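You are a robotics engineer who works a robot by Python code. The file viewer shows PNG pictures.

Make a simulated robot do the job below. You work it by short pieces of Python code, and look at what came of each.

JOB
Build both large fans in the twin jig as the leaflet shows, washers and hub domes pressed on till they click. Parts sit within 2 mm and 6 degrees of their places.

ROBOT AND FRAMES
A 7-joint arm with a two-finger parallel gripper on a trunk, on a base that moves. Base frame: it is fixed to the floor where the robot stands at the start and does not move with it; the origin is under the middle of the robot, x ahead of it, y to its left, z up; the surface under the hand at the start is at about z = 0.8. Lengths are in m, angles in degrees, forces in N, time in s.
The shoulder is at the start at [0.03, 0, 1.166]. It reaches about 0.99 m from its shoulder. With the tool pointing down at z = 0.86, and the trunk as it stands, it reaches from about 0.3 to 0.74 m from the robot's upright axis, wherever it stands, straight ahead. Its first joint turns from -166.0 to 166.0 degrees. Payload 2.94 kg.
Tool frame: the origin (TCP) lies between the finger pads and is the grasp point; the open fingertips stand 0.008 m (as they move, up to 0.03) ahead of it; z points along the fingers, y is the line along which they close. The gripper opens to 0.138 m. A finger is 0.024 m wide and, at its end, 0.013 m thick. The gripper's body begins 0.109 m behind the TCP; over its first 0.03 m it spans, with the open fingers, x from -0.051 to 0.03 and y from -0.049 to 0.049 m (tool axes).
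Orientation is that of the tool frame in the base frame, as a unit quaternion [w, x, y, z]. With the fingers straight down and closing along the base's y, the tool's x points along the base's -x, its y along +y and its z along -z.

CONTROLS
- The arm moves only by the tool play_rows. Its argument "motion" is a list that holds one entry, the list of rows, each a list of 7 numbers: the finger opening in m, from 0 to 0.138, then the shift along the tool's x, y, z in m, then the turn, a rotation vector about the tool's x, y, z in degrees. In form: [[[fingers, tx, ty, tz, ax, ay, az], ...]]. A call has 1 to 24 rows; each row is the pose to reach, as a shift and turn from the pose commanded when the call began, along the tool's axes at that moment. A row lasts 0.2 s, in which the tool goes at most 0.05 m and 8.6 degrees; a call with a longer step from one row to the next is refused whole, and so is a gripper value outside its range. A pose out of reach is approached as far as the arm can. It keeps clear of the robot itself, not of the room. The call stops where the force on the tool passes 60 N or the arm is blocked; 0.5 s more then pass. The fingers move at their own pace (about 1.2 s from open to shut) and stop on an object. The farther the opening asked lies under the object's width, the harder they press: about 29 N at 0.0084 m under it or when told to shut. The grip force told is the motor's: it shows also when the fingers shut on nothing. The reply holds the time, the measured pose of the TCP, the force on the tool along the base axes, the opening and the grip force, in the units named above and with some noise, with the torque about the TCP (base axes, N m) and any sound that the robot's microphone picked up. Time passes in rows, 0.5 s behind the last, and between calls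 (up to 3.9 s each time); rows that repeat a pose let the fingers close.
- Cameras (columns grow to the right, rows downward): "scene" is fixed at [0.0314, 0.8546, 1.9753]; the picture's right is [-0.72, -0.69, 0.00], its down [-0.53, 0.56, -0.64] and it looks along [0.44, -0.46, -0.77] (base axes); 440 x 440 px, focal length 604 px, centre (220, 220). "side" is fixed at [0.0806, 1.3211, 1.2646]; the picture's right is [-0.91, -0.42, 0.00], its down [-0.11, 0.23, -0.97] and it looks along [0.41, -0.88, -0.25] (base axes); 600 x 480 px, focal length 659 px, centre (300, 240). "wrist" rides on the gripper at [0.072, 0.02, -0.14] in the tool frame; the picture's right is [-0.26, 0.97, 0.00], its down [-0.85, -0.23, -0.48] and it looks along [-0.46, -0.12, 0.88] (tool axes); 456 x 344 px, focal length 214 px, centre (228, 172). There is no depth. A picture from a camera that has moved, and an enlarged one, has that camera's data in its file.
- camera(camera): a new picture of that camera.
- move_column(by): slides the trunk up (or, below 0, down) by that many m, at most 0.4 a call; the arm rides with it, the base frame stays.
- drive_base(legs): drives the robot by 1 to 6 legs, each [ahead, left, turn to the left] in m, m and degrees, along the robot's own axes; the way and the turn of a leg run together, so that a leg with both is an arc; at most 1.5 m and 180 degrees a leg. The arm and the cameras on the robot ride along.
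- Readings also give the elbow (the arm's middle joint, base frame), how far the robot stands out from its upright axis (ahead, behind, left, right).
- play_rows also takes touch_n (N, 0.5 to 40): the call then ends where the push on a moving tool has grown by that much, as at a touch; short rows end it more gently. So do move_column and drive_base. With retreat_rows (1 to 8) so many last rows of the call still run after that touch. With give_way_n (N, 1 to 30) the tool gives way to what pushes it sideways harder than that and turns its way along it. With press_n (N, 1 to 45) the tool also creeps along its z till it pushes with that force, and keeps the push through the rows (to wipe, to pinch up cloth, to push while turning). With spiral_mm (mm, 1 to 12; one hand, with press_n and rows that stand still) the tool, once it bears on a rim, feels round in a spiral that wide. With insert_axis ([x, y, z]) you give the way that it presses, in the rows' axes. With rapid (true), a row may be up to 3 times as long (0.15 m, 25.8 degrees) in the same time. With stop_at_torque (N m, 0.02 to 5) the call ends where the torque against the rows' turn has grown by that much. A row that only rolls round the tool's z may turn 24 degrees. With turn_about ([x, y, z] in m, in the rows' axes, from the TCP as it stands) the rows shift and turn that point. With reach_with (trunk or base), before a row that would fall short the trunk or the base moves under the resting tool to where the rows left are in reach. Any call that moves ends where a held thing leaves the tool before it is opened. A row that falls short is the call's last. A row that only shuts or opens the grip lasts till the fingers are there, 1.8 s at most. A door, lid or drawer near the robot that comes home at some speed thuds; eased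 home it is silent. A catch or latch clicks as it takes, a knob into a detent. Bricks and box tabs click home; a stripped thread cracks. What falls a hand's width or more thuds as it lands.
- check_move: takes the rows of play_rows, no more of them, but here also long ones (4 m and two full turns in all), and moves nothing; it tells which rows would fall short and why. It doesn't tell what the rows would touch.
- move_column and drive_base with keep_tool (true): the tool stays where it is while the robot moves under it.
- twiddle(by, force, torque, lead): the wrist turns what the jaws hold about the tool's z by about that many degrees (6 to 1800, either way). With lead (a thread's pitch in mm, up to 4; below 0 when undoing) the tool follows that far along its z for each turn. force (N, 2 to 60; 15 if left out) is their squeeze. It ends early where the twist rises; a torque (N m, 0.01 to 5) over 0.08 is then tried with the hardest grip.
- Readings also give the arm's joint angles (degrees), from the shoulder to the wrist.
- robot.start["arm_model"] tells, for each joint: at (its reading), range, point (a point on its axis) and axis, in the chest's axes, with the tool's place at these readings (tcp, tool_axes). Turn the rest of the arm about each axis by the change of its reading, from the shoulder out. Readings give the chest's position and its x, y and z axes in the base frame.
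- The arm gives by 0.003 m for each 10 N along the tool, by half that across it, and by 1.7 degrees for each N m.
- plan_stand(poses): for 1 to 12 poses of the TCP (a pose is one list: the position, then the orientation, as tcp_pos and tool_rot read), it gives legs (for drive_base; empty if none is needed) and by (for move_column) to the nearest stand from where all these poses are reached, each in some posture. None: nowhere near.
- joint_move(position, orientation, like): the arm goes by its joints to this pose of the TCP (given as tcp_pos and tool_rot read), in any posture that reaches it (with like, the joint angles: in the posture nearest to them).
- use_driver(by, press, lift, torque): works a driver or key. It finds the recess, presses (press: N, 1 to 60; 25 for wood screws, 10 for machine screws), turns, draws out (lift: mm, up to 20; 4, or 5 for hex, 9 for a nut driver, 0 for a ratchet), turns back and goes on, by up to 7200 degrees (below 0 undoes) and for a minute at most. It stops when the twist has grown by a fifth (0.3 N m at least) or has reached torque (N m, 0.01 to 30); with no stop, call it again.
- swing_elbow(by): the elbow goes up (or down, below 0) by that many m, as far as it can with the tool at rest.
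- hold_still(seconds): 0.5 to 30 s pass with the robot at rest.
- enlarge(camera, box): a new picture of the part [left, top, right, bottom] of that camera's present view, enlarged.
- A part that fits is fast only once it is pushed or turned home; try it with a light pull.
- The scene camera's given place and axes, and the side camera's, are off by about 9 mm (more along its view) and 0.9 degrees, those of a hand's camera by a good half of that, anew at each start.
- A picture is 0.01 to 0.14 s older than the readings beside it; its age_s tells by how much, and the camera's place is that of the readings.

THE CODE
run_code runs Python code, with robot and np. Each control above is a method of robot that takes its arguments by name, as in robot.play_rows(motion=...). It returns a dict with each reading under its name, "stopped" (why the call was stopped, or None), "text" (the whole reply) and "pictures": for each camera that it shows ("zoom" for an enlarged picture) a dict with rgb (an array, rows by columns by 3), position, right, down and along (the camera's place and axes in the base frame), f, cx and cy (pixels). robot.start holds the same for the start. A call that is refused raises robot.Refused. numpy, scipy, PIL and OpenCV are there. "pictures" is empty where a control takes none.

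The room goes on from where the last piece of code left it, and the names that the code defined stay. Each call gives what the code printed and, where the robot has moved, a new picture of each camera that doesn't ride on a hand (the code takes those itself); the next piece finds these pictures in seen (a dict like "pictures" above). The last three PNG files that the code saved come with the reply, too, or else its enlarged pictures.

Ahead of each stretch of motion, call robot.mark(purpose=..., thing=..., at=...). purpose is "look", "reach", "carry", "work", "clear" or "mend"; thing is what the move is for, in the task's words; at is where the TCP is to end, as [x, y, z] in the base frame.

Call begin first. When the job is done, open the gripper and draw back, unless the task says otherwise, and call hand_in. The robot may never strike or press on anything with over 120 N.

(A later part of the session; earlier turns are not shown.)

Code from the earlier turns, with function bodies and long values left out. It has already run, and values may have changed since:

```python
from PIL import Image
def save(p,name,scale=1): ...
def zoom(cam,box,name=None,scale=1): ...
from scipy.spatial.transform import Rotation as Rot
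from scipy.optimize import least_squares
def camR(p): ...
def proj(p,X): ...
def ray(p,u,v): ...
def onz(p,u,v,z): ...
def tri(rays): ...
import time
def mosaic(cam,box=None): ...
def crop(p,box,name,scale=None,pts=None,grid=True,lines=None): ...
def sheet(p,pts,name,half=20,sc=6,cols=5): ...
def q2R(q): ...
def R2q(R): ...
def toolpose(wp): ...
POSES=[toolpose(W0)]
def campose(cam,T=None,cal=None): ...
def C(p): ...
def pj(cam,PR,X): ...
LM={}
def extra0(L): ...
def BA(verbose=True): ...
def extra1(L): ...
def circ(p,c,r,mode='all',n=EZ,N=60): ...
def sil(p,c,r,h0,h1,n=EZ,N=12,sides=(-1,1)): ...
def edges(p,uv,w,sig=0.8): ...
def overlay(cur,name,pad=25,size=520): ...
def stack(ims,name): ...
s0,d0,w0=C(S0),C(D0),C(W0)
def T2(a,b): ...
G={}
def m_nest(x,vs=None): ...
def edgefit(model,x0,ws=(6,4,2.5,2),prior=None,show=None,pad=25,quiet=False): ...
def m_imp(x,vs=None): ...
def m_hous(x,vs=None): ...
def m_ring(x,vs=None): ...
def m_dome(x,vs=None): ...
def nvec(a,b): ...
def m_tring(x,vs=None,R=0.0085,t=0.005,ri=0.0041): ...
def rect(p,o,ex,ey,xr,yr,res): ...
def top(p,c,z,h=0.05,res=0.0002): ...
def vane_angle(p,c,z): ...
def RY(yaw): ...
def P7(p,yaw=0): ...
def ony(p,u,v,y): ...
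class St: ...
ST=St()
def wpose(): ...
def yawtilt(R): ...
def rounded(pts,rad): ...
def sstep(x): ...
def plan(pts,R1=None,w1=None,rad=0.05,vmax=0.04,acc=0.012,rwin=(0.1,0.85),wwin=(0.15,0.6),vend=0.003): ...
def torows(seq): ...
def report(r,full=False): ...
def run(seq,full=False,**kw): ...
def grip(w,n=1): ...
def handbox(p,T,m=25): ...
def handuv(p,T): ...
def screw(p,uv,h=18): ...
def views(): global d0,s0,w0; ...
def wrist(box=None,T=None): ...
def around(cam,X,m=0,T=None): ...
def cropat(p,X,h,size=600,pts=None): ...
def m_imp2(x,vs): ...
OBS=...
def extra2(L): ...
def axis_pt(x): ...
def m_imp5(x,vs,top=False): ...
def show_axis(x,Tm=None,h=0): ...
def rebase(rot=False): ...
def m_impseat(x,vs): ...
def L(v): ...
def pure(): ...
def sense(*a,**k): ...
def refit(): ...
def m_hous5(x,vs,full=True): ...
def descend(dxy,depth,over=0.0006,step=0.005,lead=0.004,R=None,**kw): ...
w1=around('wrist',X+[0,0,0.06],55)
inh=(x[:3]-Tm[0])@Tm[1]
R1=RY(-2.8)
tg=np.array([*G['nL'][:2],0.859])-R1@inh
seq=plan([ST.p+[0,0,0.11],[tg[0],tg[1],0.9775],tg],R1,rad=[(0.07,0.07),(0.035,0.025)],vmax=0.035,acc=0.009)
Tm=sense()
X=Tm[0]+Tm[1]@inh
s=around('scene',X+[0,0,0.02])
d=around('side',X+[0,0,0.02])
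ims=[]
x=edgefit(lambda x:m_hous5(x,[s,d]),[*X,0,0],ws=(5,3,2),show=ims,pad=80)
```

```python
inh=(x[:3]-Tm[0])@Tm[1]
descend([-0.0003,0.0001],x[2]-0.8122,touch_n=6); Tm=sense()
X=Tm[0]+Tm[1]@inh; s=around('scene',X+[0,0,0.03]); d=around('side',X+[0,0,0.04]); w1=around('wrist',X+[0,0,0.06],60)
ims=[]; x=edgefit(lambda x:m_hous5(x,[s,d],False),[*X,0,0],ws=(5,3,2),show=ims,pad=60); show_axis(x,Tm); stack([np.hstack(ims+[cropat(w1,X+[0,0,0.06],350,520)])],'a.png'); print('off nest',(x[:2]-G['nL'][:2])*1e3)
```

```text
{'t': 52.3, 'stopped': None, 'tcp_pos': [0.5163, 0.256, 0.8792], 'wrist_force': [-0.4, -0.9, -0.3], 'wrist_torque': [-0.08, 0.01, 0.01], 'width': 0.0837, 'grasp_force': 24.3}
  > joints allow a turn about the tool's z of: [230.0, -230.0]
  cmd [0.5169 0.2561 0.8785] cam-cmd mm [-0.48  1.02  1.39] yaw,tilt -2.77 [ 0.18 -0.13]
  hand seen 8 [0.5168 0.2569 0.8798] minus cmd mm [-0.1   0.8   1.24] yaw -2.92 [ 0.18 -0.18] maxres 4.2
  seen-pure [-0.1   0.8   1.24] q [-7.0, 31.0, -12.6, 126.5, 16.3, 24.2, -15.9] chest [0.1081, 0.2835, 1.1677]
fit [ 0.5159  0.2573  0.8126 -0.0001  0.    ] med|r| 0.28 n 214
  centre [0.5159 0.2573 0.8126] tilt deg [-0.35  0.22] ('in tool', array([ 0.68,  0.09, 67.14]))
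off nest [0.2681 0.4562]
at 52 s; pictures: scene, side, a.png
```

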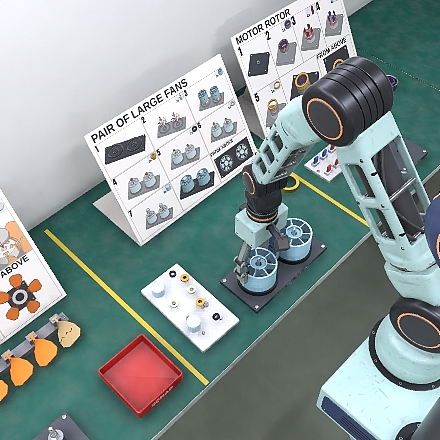

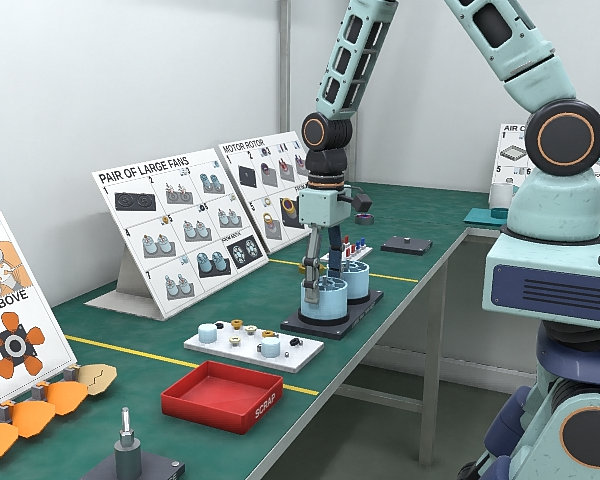

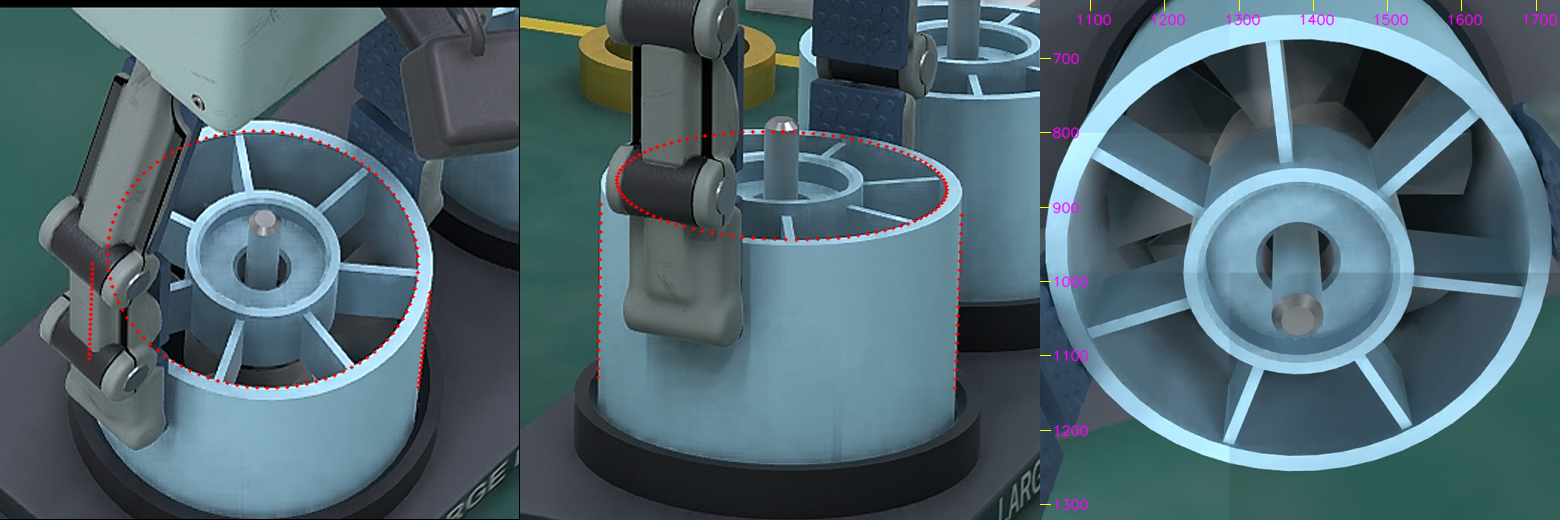

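```python
PEGS={'pb':(0.5483,0.3903,0.006),'ps':(0.501,0.3906,0.0036),'pd':(0.5507,0.4405,0.006),'p4':(0.5018,0.4432,0.0036)}
RAD={'s':0.0085,'b':0.01,'w':0.0098,'d':0.0154}
def clearance(k,yaw,w,gone=()):
    ob={n:(*G[n][:2],RAD[n[0]]) for n in ['s1','s2','b1','b2','w1','w2','d1','d2'] if n!=k and n not in gone}; ob.update(PEGS)
    R=RY(yaw); best=(1,None)
    for n,(a,b,r) in ob.items():
        u=np.abs(np.array([a-G[k][0],b-G[k][1],0])@R)
        dd=np.hypot(max(0,u[0]-0.0125),max(0,RAD[k[0]]-u[1],u[1]-w/2-0.0145))-r
        best=min(best,(round(dd*1e3,1),n),key=lambda t:t[0] if t[1] else 1e9)
    return best
gone=[]
for k in ['b1','b2','s2','s1','w1','w2','d1','d2']:
    print(k,[(y,)+tuple(map(str,clearance(k,y,2*RAD[k[0]]+0.014,gone))) for y in (-35,-20,-3,15,33)]); gone.append(k)
robot.mark(purpose='clear',thing='left fan housing',at=L(ST.p))
grip(0.102)
tg=np.array([*G['b1'][:2],0.8252+0.0295+0.008])
robot.mark(purpose='reach',thing='brass bush for the right fan',at=L([*G['b1'][:2],0.849]))
seq=plan([ST.p+[0,0,0.06],[tg[0],tg[1],0.93],tg],w1=0.034,rad=[(0.025,0.05),(0.07,0.045)],acc=0.009,wwin=(0.22,0.8))
run(seq); Tm=sense()
X=G['b1'][:3]; s=around('scene',X); d=around('side',X); w1=wrist([110,40,350,260])
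def m_tray(vs,keys):
    return [(p,circ(p,G[k][:3],G[k][3] if k[0]!='d' else G[k][5],'all')) for p in vs for k in keys]
crop(w1,[660,240,2100,1560],'b.png',0.6,np.vstack([proj(w1,x) for p,x in m_tray([w1],['s1','b1','b2','w1','w2','d1'])]))
tipc=np.array([Tm[0]+Tm[1]@np.array([a,b,0.0293]) for a in (-0.012,0.012) for b in (-0.018,0.018,0.024)])
stack([np.hstack([cropat(s,X,110,700),cropat(d,X,130,700,tipc)])],'a.png')
```

```text
b1 [(-35, '-0.1', 's1'), (-20, '5.7', 's1'), (-3, '10.1', 's1'), (15, '7.4', 'w1'), (33, '0.1', 'w1')]
b2 [(-35, '-6.0', 'pb'), (-20, '-6.0', 'pb'), (-3, '-3.7', 'pb'), (15, '-0.0', 'pb'), (33, '3.9', 'pb')]
s2 [(-35, '-3.6', 'ps'), (-20, '-3.6', 'ps'), (-3, '-2.2', 'ps'), (15, '0.7', 'ps'), (33, '4.0', 'ps')]
s1 [(-35, '14.8', 'd1'), (-20, '9.7', 'd1'), (-3, '9.2', 'd1'), (15, '11.1', 'd1'), (33, '8.7', 'd1')]
w1 [(-35, '10.4', 'w2'), (-20, '8.6', 'w2'), (-3, '10.9', 'w2'), (15, '8.9', 'w2'), (33, '10.6', 'w2')]
w2 [(-35, '13.9', 'd1'), (-20, '20.4', 'd1'), (-3, '24.3', 'd1'), (15, '22.6', 'd1'), (33, '16.4', 'd1')]
d1 [(-35, '65.1', 'pd'), (-20, '74.1', 'pb'), (-3, '80.9', 'pd'), (15, '77.7', 'pd'), (33, '67.2', 'pd')]
d2 [(-35, '4.6', 'pd'), (-20, '9.6', 'p4'), (-3, '8.7', 'pd'), (15, '2.5', 'pd'), (33, '-3.3', 'pd')]
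{'t': 53.0, 'stopped': None, 'tcp_pos': [0.5167, 0.257, 0.8789], 'wrist_force': [-1.4, -0.5, -0.1], 'wrist_torque': [-0.01, 0.02, -0.01], 'width': 0.102, 'grasp_force': 0.1}
  > mean force: [-0.01, -0.09, 0.52]
  > joints allow a turn about the tool's z of: [230.0, -230.0]
  cmd [0.5169 0.2561 0.8785] cam-cmd mm [0.93 1.41 0.2 ] yaw,tilt -2.73 [ 0.18 -0.1 ]
{'t': 55.7, 'stopped': None, 'tcp_pos': [0.6292, 0.379, 0.8629], 'wrist_force': [0.4, -0.2, 0.6], 'wrist_torque': [-0.02, 0.02, -0.01], 'width': 0.034, 'grasp_force': 0.1}
  > joints allow a turn about the tool's z of: [200.0, -230.0]
  cmd [0.6303 0.378  0.8627] cam-cmd mm [-0.77  1.45 -1.55] yaw,tilt -2.85 [0.32 0.12]
  hand seen 7 [0.63   0.3783 0.8624] minus cmd mm [-0.27  0.31 -0.29] yaw -2.92 [0.33 0.1 ] maxres 1.3
  seen-pure [-0.27  0.31 -0.29] q [-21.1, 44.7, -13.4, 101.3, 16.1, 36.1, 1.4] chest [0.1084, 0.2837, 1.1674]
at 56 s; pictures: scene, side, b.png, a.png
```

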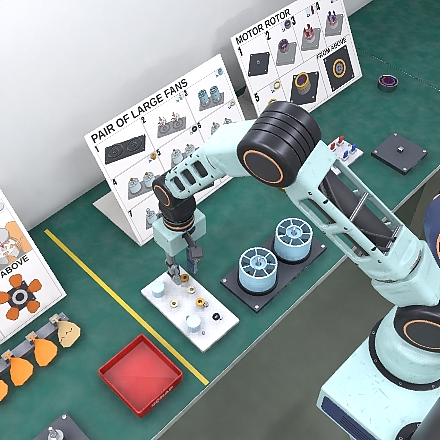

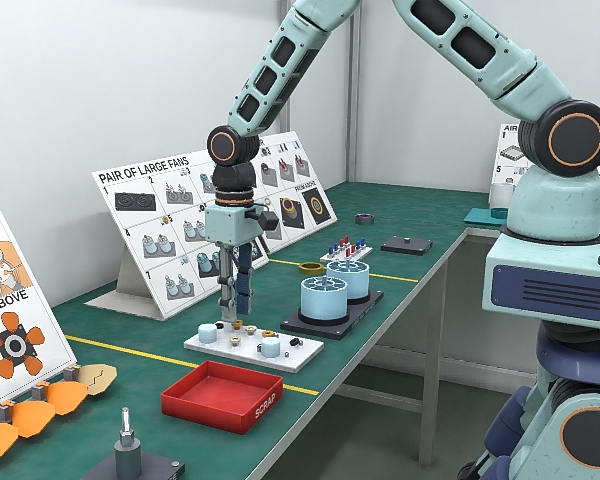

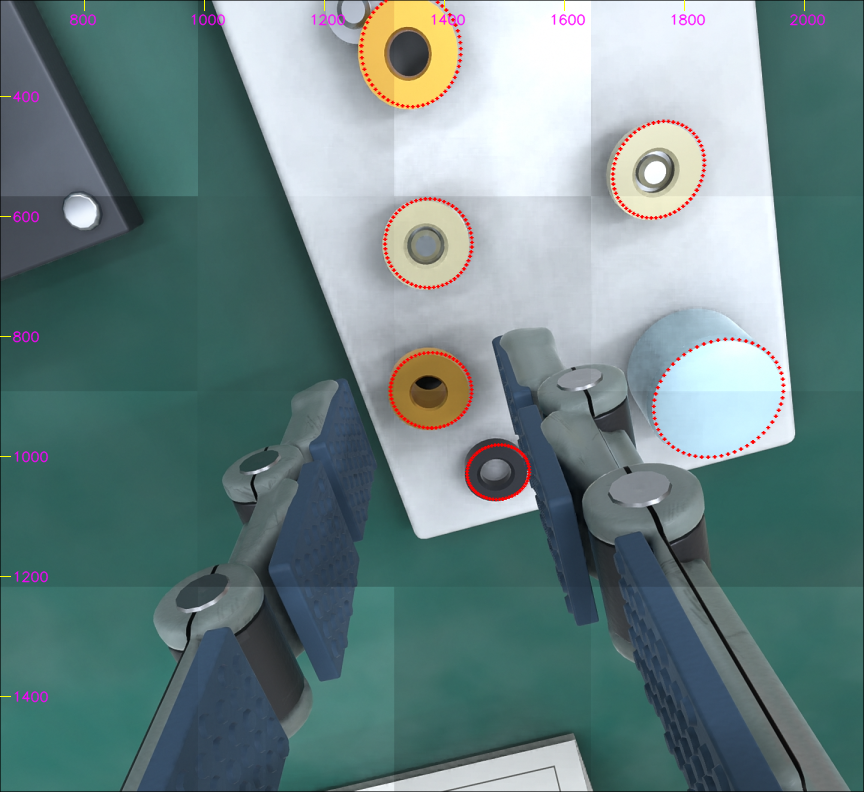

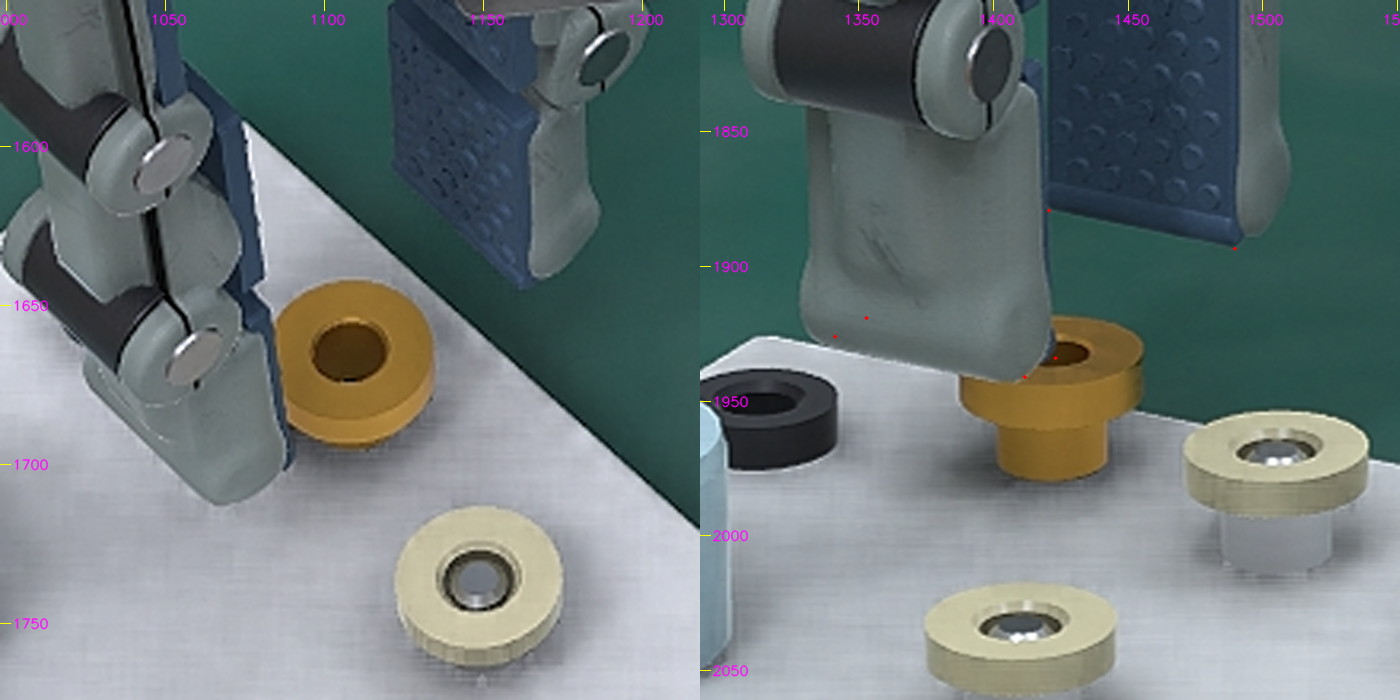

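```python
i=len(POSES)-1
for k in ['b1','w1','w2','s1']:
    for p,j in ((s0,0),(d0,0),(w1,i)):
        if k=='s1' and p is d0: continue
        c=edgefit(lambda x:[(p,circ(p,[*x,G[k][2]],G[k][3],'all'))],G[k][:2],ws=(3,2),quiet=True)
        uv=proj(p,[*c,G[k][2]])[0]; OBS.append((p['cam'],j,'T'+k,uv[0],uv[1],0.3 if p is not w1 else .5))
PSIG=(6e-4,np.radians(0.14))
t=time.time(); BA(False); views(); refit(); print(time.time()-t)
def m_shaft(x,vs,h=0.012):
    c=np.array(x[:3]); out=[]
    for p in vs:
        out+=[(p,X) for X in sil(p,c,0.004,-h,-0.002)]+[(p,circ(p,c-[0,0,0.0015],0.004,'front',N=30))]
    return out
def m_htop(x,vs):
    c=np.array(x[:3]); out=[]
    for p in vs:
        out+=[(p,circ(p,c+[0,0,0.0638],0.0384,'all',N=120))]
        if p['cam']!='wrist': out+=[(p,X) for X in sil(p,c,0.042,0.035,0.06)]
    return out
s=C(mosaic('scene',[230,210,320,300])); d=C(mosaic('side',[285,240,385,320]))
ims=[]
for k in 'LR':
    G['H'+k]=edgefit(lambda x:m_htop(x,[s,d]),[*G['n'+k][:2],0.8122],ws=(4,2),show=ims)
    G['S'+k]=edgefit(lambda x:m_shaft(x,[s,d]),[*G['n'+k][:2],0.891],ws=(4,2),show=ims,pad=40)
    print(k,'housing off',(G['H'+k][:2]-G['n'+k][:2])*1e3,'shaft off',(G['S'+k][:2]-G['n'+k][:2])*1e3,'vane',(vane_angle(s,G['H'+k],0.8757)+89.8+180/7)%(360/7)-180/7)
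stack([np.hstack(ims[:2]),np.hstack(ims[2:])],'a.png')
Image.open('a.png').resize((1560,780),Image.LANCZOS).save('a.png')
```

```text
rms 0.5216445243461836 worst [(('scene', 19, 'H4'), array([-3., -4.])), (('scene', 20, 'H2'), array([-3.1, -3.7])), (('scene', 10, 'H1'), array([-1.4, -0.2])), (('scene', 0, 'Hpp'), array([-1.4, -0.6]))]
scene [-0.7556  0.5451  6.4999] [0.7671 0.9243 0.6095] sd [1.0074 0.7675 1.4104]
side [ 5.031  -5.6271 -2.4198] [ 0.3109 -0.475   0.5911] sd [0.8172 0.7761 1.213 ]
wrist [-0.883  -1.8453  1.1173] [ 0.5098  0.0848 -0.5129] sd [0.2521 0.19   1.0396]
nL [0.5154 0.2567 0.822  0.017  0.0123 0.8205 0.048  0.0425 0.824  0.822  0.8121]
nR [0.516  0.1367 0.822  0.017  0.0123 0.8205 0.048  0.0425 0.824  0.822  0.8121]
hL [0.6921 0.2611 0.8641 0.042  0.0384 0.0183 0.0167 0.801  0.8596 0.0062 0.859 ]
hR [0.6583 0.0922 0.864  0.042  0.0384 0.0189 0.0167 0.801  0.8596 0.0062 0.8589]
iL [0.733  0.5583 0.8784 0.004  0.84   0.0181 0.012  0.8014]
iR [ 0.6263 -0.336   0.879   0.0039  0.8398  0.018   0.0121  0.8012]
s1 [0.6617 0.3867 0.817  0.0085 0.8121 0.0041 0.816 ]
b1 [0.6301 0.378  0.8251 0.01   0.8201 0.0044 0.8244]
b2 [0.5593 0.3974 0.8251 0.01   0.8201 0.0044 0.8244]
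w1 [0.5965 0.3886 0.8241 0.0098 0.8201 0.0043 0.8232]
w2 [0.5977 0.4405 0.824  0.0098 0.82   0.0043 0.8231]
d1 [0.6497 0.4419 0.8355 0.0153 0.8122 0.0149]
d2 [0.5291 0.4454 0.8355 0.0154 0.8124 0.0148]
s2 [0.5094 0.3975 0.8185 0.004  0.0028]
10.649866819381714
fit [0.5156 0.2574 0.8122] med|r| 0.09 n 281
fit [0.5158 0.257  0.8919] med|r| 0.22 n 69
L housing off [0.1271 0.6989] shaft off [0.3404 0.2166] vane 0.04285714285715159
fit [0.515  0.1367 0.8122] med|r| 0.04 n 280
fit [0.5156 0.1368 0.8919] med|r| 0.22 n 73
R housing off [-0.9891  0.0058] shaft off [-0.363  0.107] vane 0.04285714285715159
at 56 s; pictures: a.png
```

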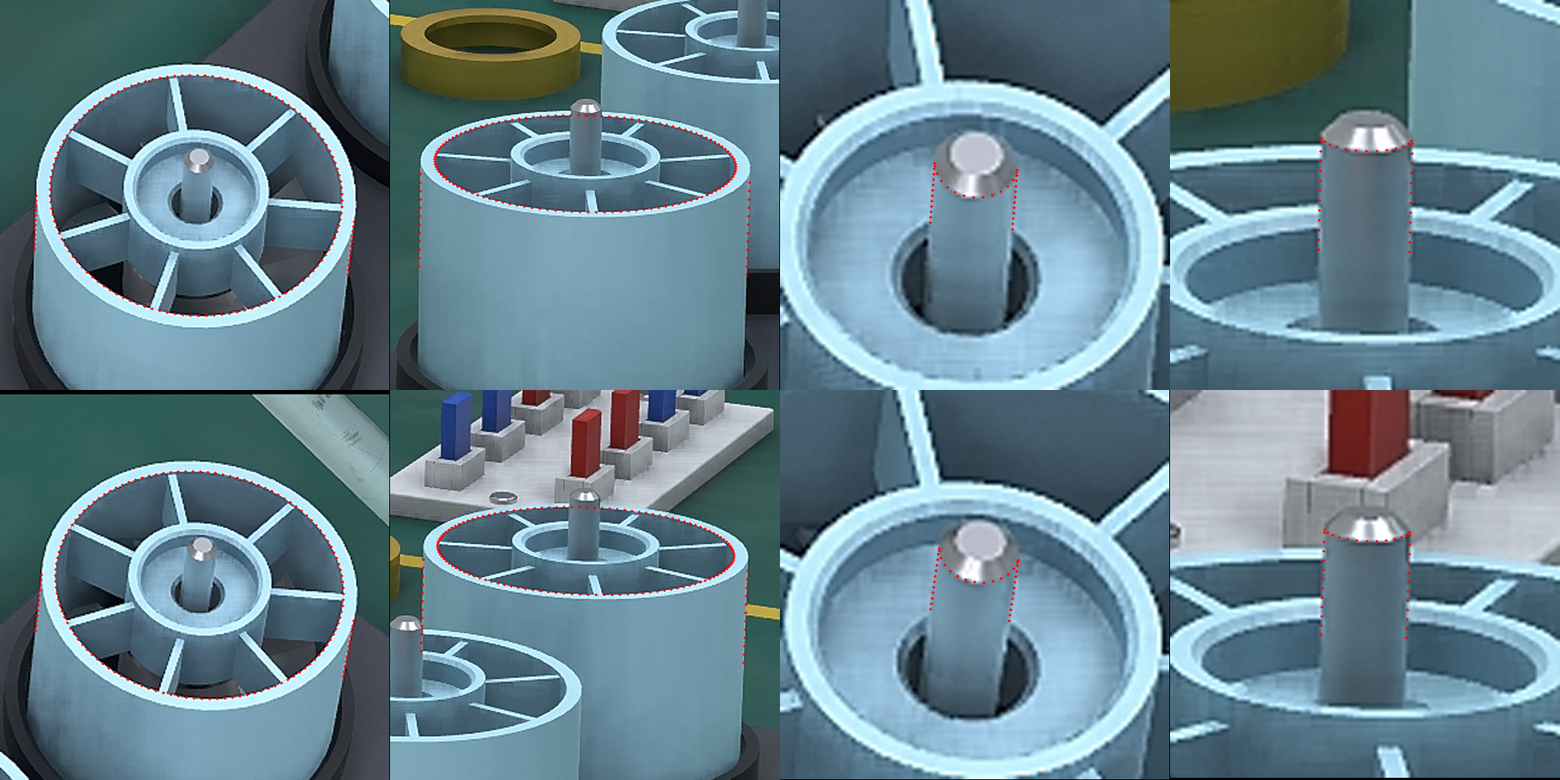

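```python
TIP=lambda w: -0.1137+np.sqrt(0.065**2-(w/2+0.0148-0.0355)**2)+0.0779
def hand(circles=(),m=8):
    """hand pose from its screws in the fixed cameras and known circles [(centre,r)] in the wrist camera"""
    T=(ST.T[0]*0.5+np.array(ST.r['tcp_pos'])*0.5,ST.T[1]); ob=[]
    for p0 in (s0,d0):
        v=p0['position']-(T[0]+T[1]@LM['H1']); f=(T[1][:,1]@v)/np.linalg.norm(v)
        if f<0.25: continue
        p=C(mosaic(p0['cam'],handbox(p0,T,5)))
        for k,uv in handuv(p,T).items():
            c=screw(p,uv)
            if c: ob.append((p,k,c[0],c[1],0.25 if f>0.45 else 0.6))
    def mk(x): return T[0]+x[:3],Rot.from_rotvec(x[3:]).as_matrix()@T[1]
    Rc=Rot.from_matrix(ST.R@T[1].T).as_rotvec()
    def base(x):
        P,R=mk(x); r=[]
        for p,k,u,v,sg in ob: r+=list((proj(p,P+R@LM[k])[0]-(u,v))/sg)
        return np.r_[r,x[:3]/1e-3,(x[3:]-Rc*0.3)/np.radians(0.15)]
    x=least_squares(base,np.zeros(6),x_scale=1e-3,loss='soft_l1').x
    ST.Tm=mk(x); tip=ST.Tm[0]+ST.Tm[1]@np.array([0,0,0.026])
    pts=[circ(s0,tip,0.02)]+[circ(s0,c,r) for c,r in circles]
    w=around('wrist',np.vstack(pts),m)
    if circles:
        Xs=[circ(w,c,r,N=int(40+r*2000)) for c,r in circles]
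        for ww in (8,4):
            w['T']=mk(x); w=C(w); E=[edges(w,proj(w,X),ww) for X in Xs]
            def res(x):
                q=dict(w); q['T']=mk(x); q=C(q)
                return np.concatenate([base(x)]+[(((proj(q,X)-e[0])*e[1]).sum(1))[e[2]]/1.5 for X,e in zip(Xs,E)])
            s=least_squares(res,x,x_scale=1e-3,loss='cauchy',f_scale=1.0); x=s.x
    ST.Tm=Tm=mk(x); w['T']=Tm; w=C(w); ST.wr=w
    print('  hand',len(ob),Tm[0],'minus cmd mm',((Tm[0]-ST.p)*1e3).round(2),'yaw',round(yawtilt(Tm[1])[0],2),yawtilt(Tm[1])[1].round(2))
    return Tm,w
def TC(keys): return [(G[k][:3],G[k][3]) for k in keys]
def HC(keys='LR'): return [(G['H'+k]+[0,0,0.0638],0.0384) for k in keys]
def intool(X): return ((np.array(X)-ST.Tm[0])@ST.Tm[1]*1e3).round(2)
Tm,w1=hand(TC(['b1','w1','w2']))
print(TIP(0.034),TIP(0.02),TIP(0.017))
tg=np.array([*G['b1'][:2],G['b1'][2]-0.0042+TIP(0.02)])+[-0.0004,0,0.0001]
run(plan([tg],vmax=0.006,acc=0.004,vend=0.0015))
Tm,w1=hand(TC(['b1','w1','w2'])); print('bush top in tool',intool(G['b1'][:3]))
X=G['b1'][:3]; d=around('side',X); stack([np.hstack([cropat(w1,X,200,500),cropat(d,X,100,500)])],'a.png')
```

```text
hand 8 [0.6298 0.3788 0.8621] minus cmd mm [-0.56  0.79 -0.57] yaw -2.87 [ 0.36 -0.1 ]
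0.02909460686374485 0.02831325915908503 0.028044811848732087
{'t': 57.0, 'stopped': None, 'tcp_pos': [0.6293, 0.3785, 0.8499], 'wrist_force': [0.1, -1.0, -1.0], 'wrist_torque': [0.01, -0.03, 0.03], 'width': 0.034, 'grasp_force': 0.0}
  > joints allow a turn about the tool's z of: [210.0, -230.0]
  cmd [0.6297 0.378  0.8493] cam-cmd mm [-0.4   0.06  0.75] yaw,tilt -2.88 [ 0.2 -0. ]
  hand 8 [0.6296 0.3783 0.8496] minus cmd mm [-0.08  0.32  0.31] yaw -2.89 [ 0.36 -0.09]
bush top in tool [-0.65 -0.33 24.51]
at 57 s; pictures: scene, side, a.png
```

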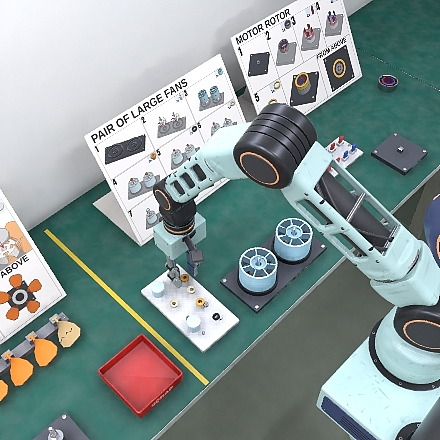

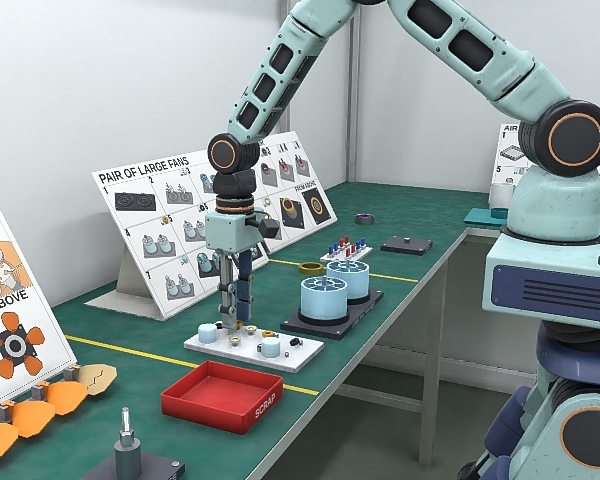

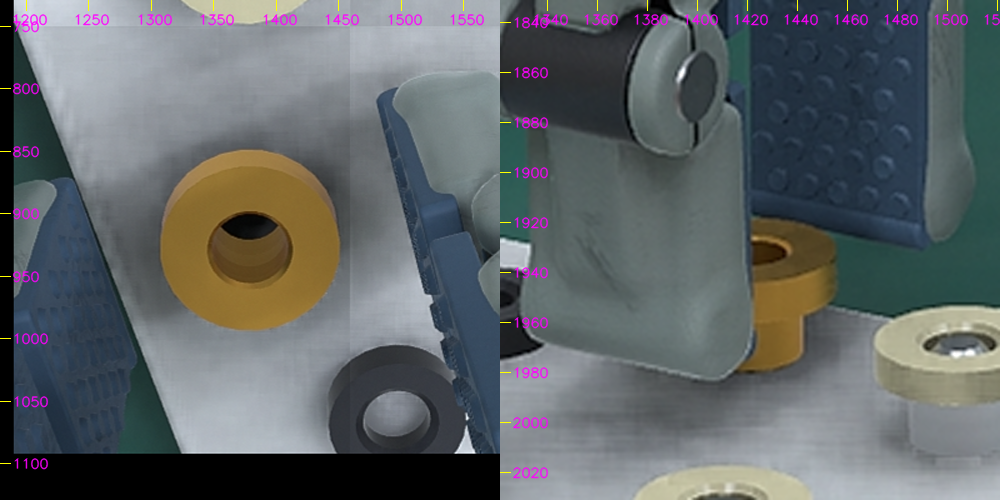

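```python
grip(0.0135)
Tm,w1=hand(TC(['w1','w2']))
def m_bush(x,vs):
    c,n=axis_pt(x); out=[]  # c= top centre
    for p in vs:
        if p['cam']=='wrist': out+=[(p,circ(p,c,0.01,(-50,50),n)),(p,circ(p,c,0.01,(140,220),n)),(p,circ(p,c-n*0.005,0.01,(-50,50),n)),(p,circ(p,c-n*0.0007,0.0044,'back',n))]
        else: out+=[(p,X) for X in sil(p,c,0.006,-0.012,-0.0095,n,N=6)]+[(p,circ(p,c-n*0.0123,0.006,'front',n))]
    return out
X=G['b1'][:3]; d=around('side',X); ims=[]
x=edgefit(lambda x:m_bush(x,[w1,d]),[*X,0,0],ws=(4,2),show=ims,pad=70); show_axis(x,Tm); stack(ims,'a.png')
```

```text
{'t': 58.0, 'stopped': None, 'tcp_pos': [0.6304, 0.3773, 0.8509], 'wrist_force': [0.6, 0.5, 1.9], 'wrist_torque': [-0.02, -0.02, 0.01], 'width': 0.0199, 'grasp_force': 16.6}
  > mean force: [-0.12, -0.31, 0.66]
  > joints allow a turn about the tool's z of: [210.0, -230.0]
  cmd [0.6297 0.378  0.8493] cam-cmd mm [-0.15 -0.39  1.13] yaw,tilt -2.86 [0.15 0.03]
  hand 8 [0.6295 0.3782 0.8505] minus cmd mm [-0.22  0.24  1.2 ] yaw -2.95 [0.22 0.02]
fit [0.6303 0.3781 0.8246 0.0001 0.0001] med|r| 0.13 n 101
  centre [0.6303 0.3781 0.8246] tilt deg [0.34 0.38] ('in tool', array([-0.93, -0.05, 25.87]))
at 58 s; pictures: scene, side, a.png
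```

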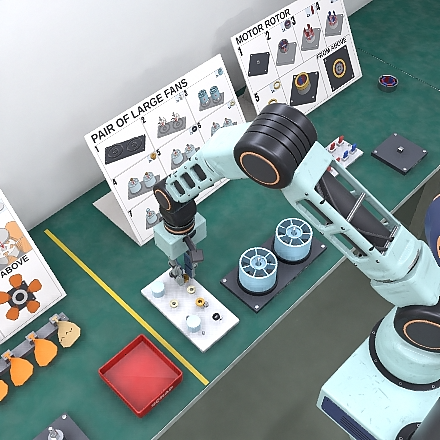

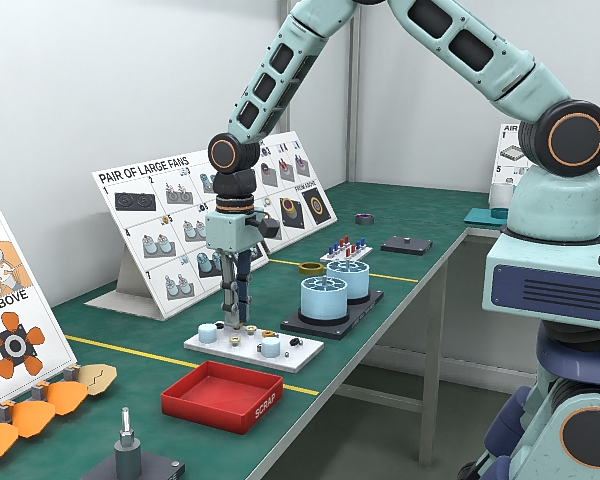

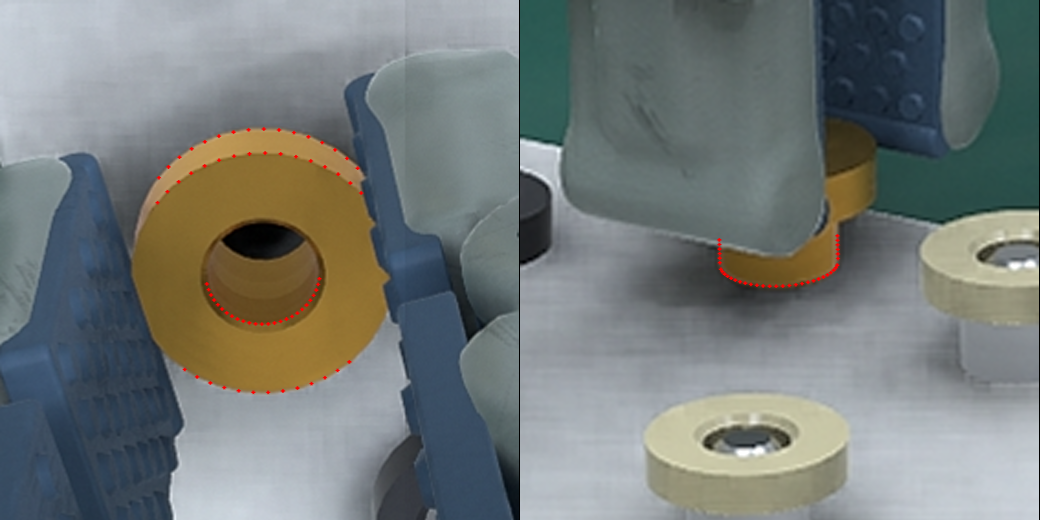

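```python
def m_bush(x,vs):
    c,n=axis_pt(x); out=[]  # c= top centre
    for p in vs:
        if p['cam']=='wrist': out+=[(p,circ(p,c,0.01,(-50,50),n)),(p,circ(p,c,0.01,(140,220),n)),(p,circ(p,c-n*0.005,0.01,(-50,50),n)),(p,circ(p,c-n*0.0007,0.0044,'back',n))]
        else: out+=[(p,X) for X in sil(p,c,0.006,-0.012,-0.0095,n,N=6)]+[(p,circ(p,c-n*0.0127,0.006,'front',n))]
    return out
inh=np.array([-0.0008,0,0.0254])
robot.mark(purpose='carry',thing='brass bush for the right fan',at=L([*G['SR'][:2],0.907]))
def carry(top,inh,R1=None,zc=None,rad=((0.06,0.06),(0.05,0.014))):
    R1=ST.R if R1 is None else R1; tg=np.array(top)-R1@inh; zc=tg[2]+0.022 if zc is None else zc
    return run(plan([[ST.p[0],ST.p[1],zc],[tg[0],tg[1],zc],tg],R1,rad=list(rad),vmax=0.035,acc=0.008,vend=0.002,rwin=(0.15,0.8)))
carry(G['SR']+[0,0,0.013+0.004],inh)
Tm,w1=hand(HC('RL'))
X=Tm[0]+Tm[1]@inh; d=around('side',X); ims=[]
x=edgefit(lambda x:m_bush(x,[w1,d]),[*X,0,0],ws=(4,2),show=ims,pad=90); show_axis(x,Tm); print('off shaft',(x[:3]-nvec(*x[3:]*100)*0.013-G['SR'])*1e3)
def disc(p,sgn=1,w=None):
    w=ST.r['width'] if w is None else w; T=ST.Tm
    f=lambda x:[(p,circ(p,T[0]+T[1]@np.array([0.0133,x[0],x[1]]),0.0042,'all',T[1][:,0],N=40))]
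    x=edgefit(f,[sgn*(w/2+0.0141),TIP(w)-0.0378],ws=(5,3,2),quiet=True); return x
print('disc',disc(d,1),disc(d,-1),'nominal',0.0241,TIP(0.02)-0.0378)
tipc=np.array([Tm[0]+Tm[1]@np.array([a,b,0.0283]) for a in (-0.012,0.012) for b in (-0.011,0.011,0.017)])
stack([np.hstack(ims+[cropat(d,X+[0,0,0.01],120,520,tipc)])],'a.png')
```

```text
{'t': 61.5, 'stopped': None, 'tcp_pos': [0.5144, 0.1379, 0.934], 'wrist_force': [0.9, -0.3, -0.9], 'wrist_torque': [-0.02, -0.01, 0.0], 'width': 0.0199, 'grasp_force': 17.3}
  > joints allow a turn about the tool's z of: [250.0, -210.0]
  cmd [0.5148 0.1368 0.9343] cam-cmd mm [-1.   -1.61 -0.35] yaw,tilt -2.88 [0.28 0.04]
  hand 8 [0.5138 0.1374 0.9342] minus cmd mm [-1.03  0.55 -0.15] yaw -2.94 [0.31 0.  ]
fit [ 0.5143  0.1373  0.9092 -0.0001  0.    ] med|r| 0.28 n 109
  centre [0.5143 0.1373 0.9092] tilt deg [-0.66  0.23] ('in tool', array([-0.62,  0.01, 24.93]))
off shaft [-1.1878  0.5172  4.3192]
disc [ 0.0233 -0.0093] [-0.0231 -0.0094] nominal 0.0241 -0.00948674084091497
at 62 s; pictures: scene, side, a.png
```

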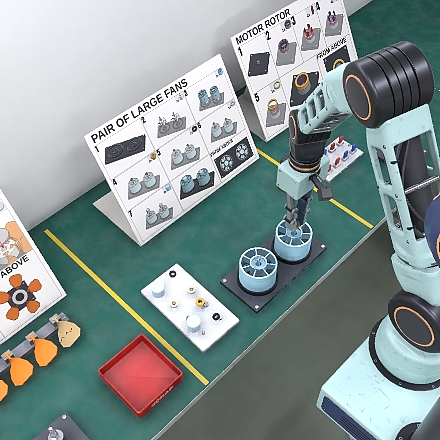

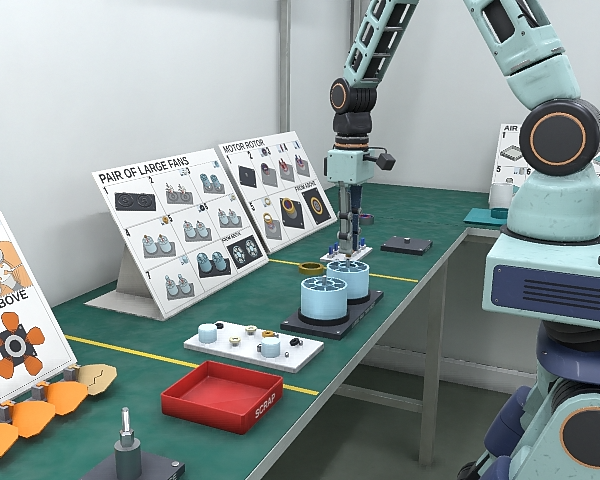

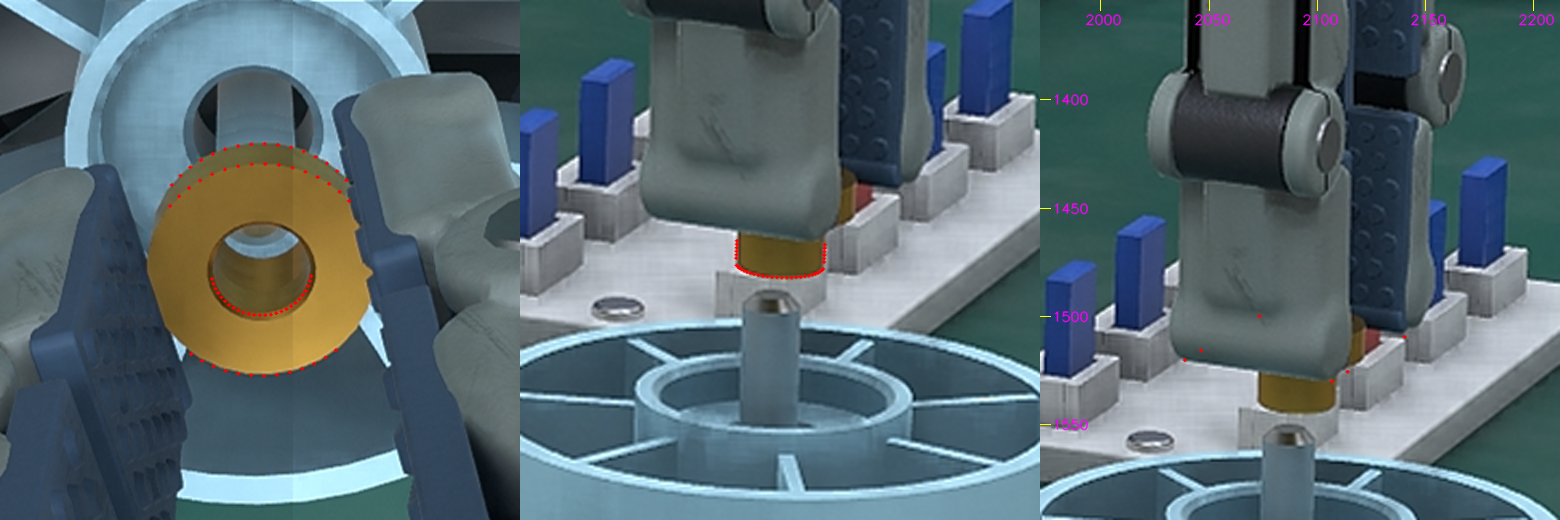

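```python
inh=(x[:3]-Tm[0])@Tm[1]
descend([0.0005,-0.0004],Tm[0][2]-0.9060,over=0,step=0.004,lead=0.003,touch_n=5)
Tm,w1=hand(HC('RL'))
X=Tm[0]+Tm[1]@inh; d=around('side',X); print('bush top',X,X-G['SR'])
stack([np.hstack([cropat(w1,X,200,520),cropat(d,X,100,520)])],'a.png')
```

```text
{'t': 63.5, 'stopped': None, 'tcp_pos': [0.516, 0.1366, 0.9091], 'wrist_force': [-0.5, -0.6, 2.7], 'wrist_torque': [0.01, 0.07, 0.01], 'width': 0.0199, 'grasp_force': 16.8}
  > joints allow a turn about the tool's z of: [250.0, -210.0]
  cmd [0.5153 0.1364 0.9062] cam-cmd mm [-0.83  0.56  1.91] yaw,tilt -2.83 [0.21 0.08]
  hand 8 [0.5147 0.1368 0.9088] minus cmd mm [-0.6   0.35  2.62] yaw -2.96 [0.3  0.02]
bush top [0.5152 0.1367 0.8838] [-0.0004 -0.     -0.0081]
at 64 s; pictures: scene, side, a.png
```

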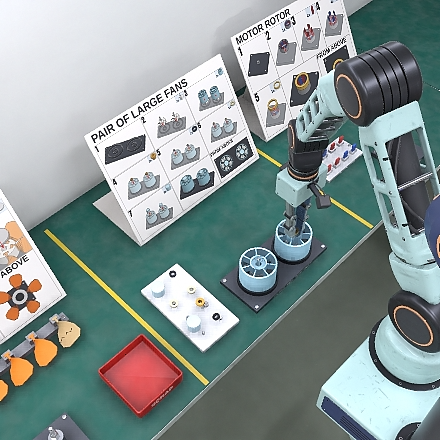

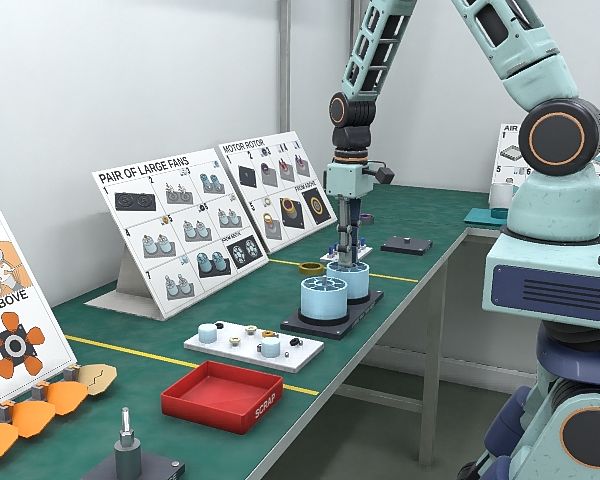

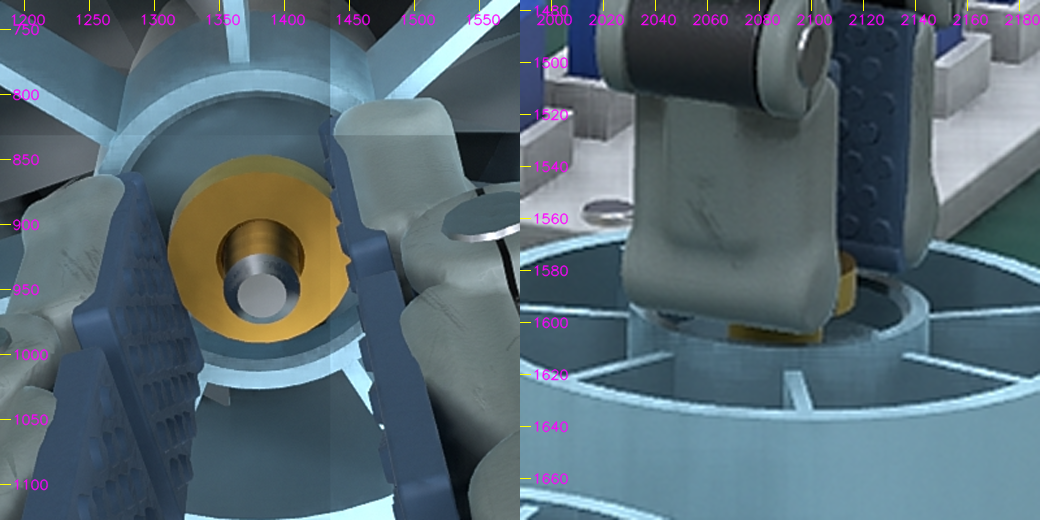

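```python
ims=[]; s=around('scene',X)
def m_bush2(x,vs):
    c,n=axis_pt(x); out=[]
    for p in vs:
        if p['cam']=='wrist': out+=m_bush(x,[p])
        else: out+=[(p,X) for X in sil(p,c,0.006,-0.0095,-0.008,n,N=6)]+[(p,X) for X in sil(p,c,0.01,-0.004,-0.001,n,N=6,sides=(1,))]
    return out
xb=edgefit(lambda x:m_bush2([x[0],x[1],X[2],x[2],0],[w1,d]),[X[0],X[1],0],ws=(3,2),show=ims,pad=40)
xs=edgefit(lambda x:[(w1,circ(w1,[*x,G['SR'][2]],0.0025)),(w1,circ(w1,[*x,G['SR'][2]-0.0015],0.004,'back'))],G['SR'][:2],ws=(3,2),show=ims)
xc=edgefit(lambda x:[(w1,circ(w1,[*x,0.877],0.019,(-35,35))),(w1,circ(w1,[*x,0.877],0.019,(160,215))),(d,circ(d,[*x,0.877],0.019,'front'))]+[(d,q) for q in sil(d,[*x,0.877],0.019,-0.004,-0.001)],G['HR'][:2],ws=(3,2),show=ims)
xh=edgefit(lambda x:m_htop(x,[s,d]),G['HR'],ws=(3,2))
stack([np.hstack(ims[:2]),ims[2]],'a.png')
```

```text
fit [0.5152 0.1368 0.    ] med|r| 0.17 n 73
fit [0.5156 0.1367] med|r| 0.08 n 77
fit [0.5152 0.1361] med|r| 0.55 n 50
fit [0.515  0.1367 0.8122] med|r| 0.01 n 261
at 64 s; pictures: a.png
```

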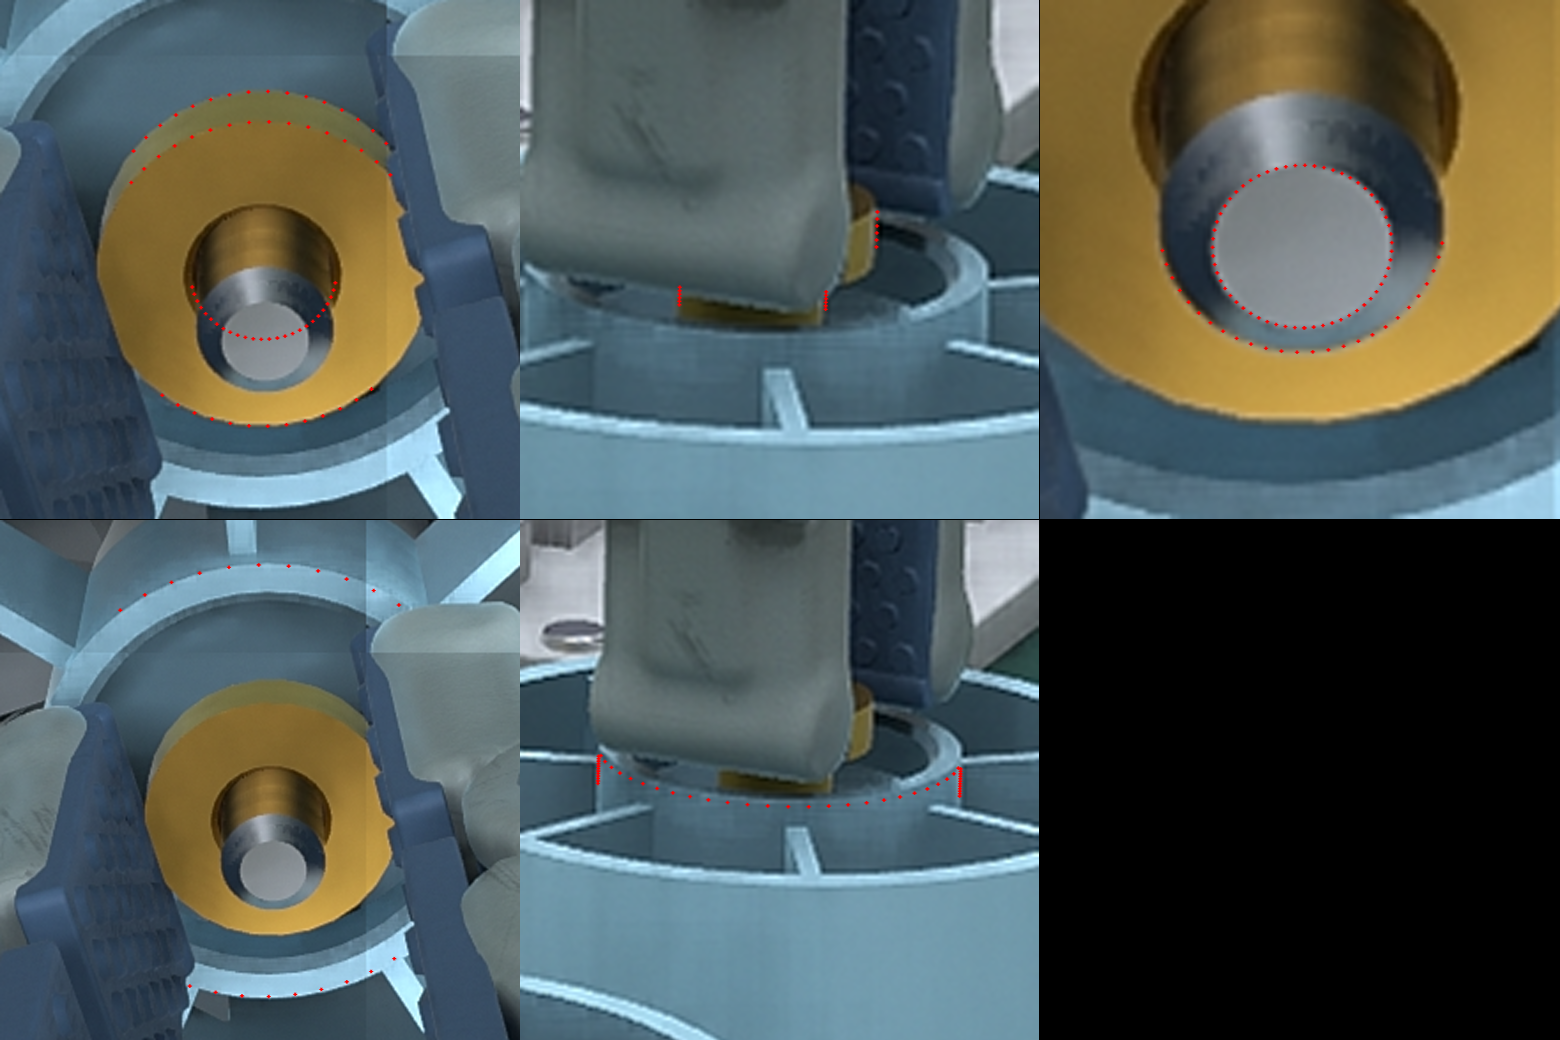

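```python
p0=ST.p.copy()
run([(p0+[-0.0004,0,0],ST.R,ST.w),(p0+[-0.0007,-0.0001,-0.0003],ST.R,ST.w)])
Tm,w1=hand(HC('L'))
X=Tm[0]+Tm[1]@inh; d=around('side',X); s=around('scene',X); print('bush top',X)
def shaft_w(w,k): return edgefit(lambda x:[(w,circ(w,[*x,G['S'+k][2]],0.0025)),(w,circ(w,[*x,G['S'+k][2]-0.0015],0.004,'back'))],G['S'+k][:2],ws=(4,2))
xs=shaft_w(w1,'R'); xh=edgefit(lambda x:m_htop(x,[s,d]),G['HR'],ws=(3,2))
stack([np.hstack([cropat(w1,X,200,520),cropat(d,X,100,520)])],'a.png')
```

```text
{'t': 64.1, 'stopped': None, 'tcp_pos': [0.5151, 0.1366, 0.9072], 'wrist_force': [-1.0, 0.7, -0.9], 'wrist_torque': [0.0, 0.01, -0.04], 'width': 0.0199, 'grasp_force': 17.0}
  > joints allow a turn about the tool's z of: [250.0, -210.0]
  cmd [0.5146 0.1363 0.9059] cam-cmd mm [ 0.04  0.57 -0.3 ] yaw,tilt -2.84 [0.22 0.07]
  hand 8 [0.5148 0.1369 0.9072] minus cmd mm [0.2  0.62 1.37] yaw -2.93 [0.21 0.16]
bush top [0.5154 0.1368 0.8823]
fit [0.5158 0.1366] med|r| 0.09 n 74
fit [0.5153 0.1369 0.8122] med|r| 0.05 n 249
at 64 s; pictures: scene, side, a.png
```

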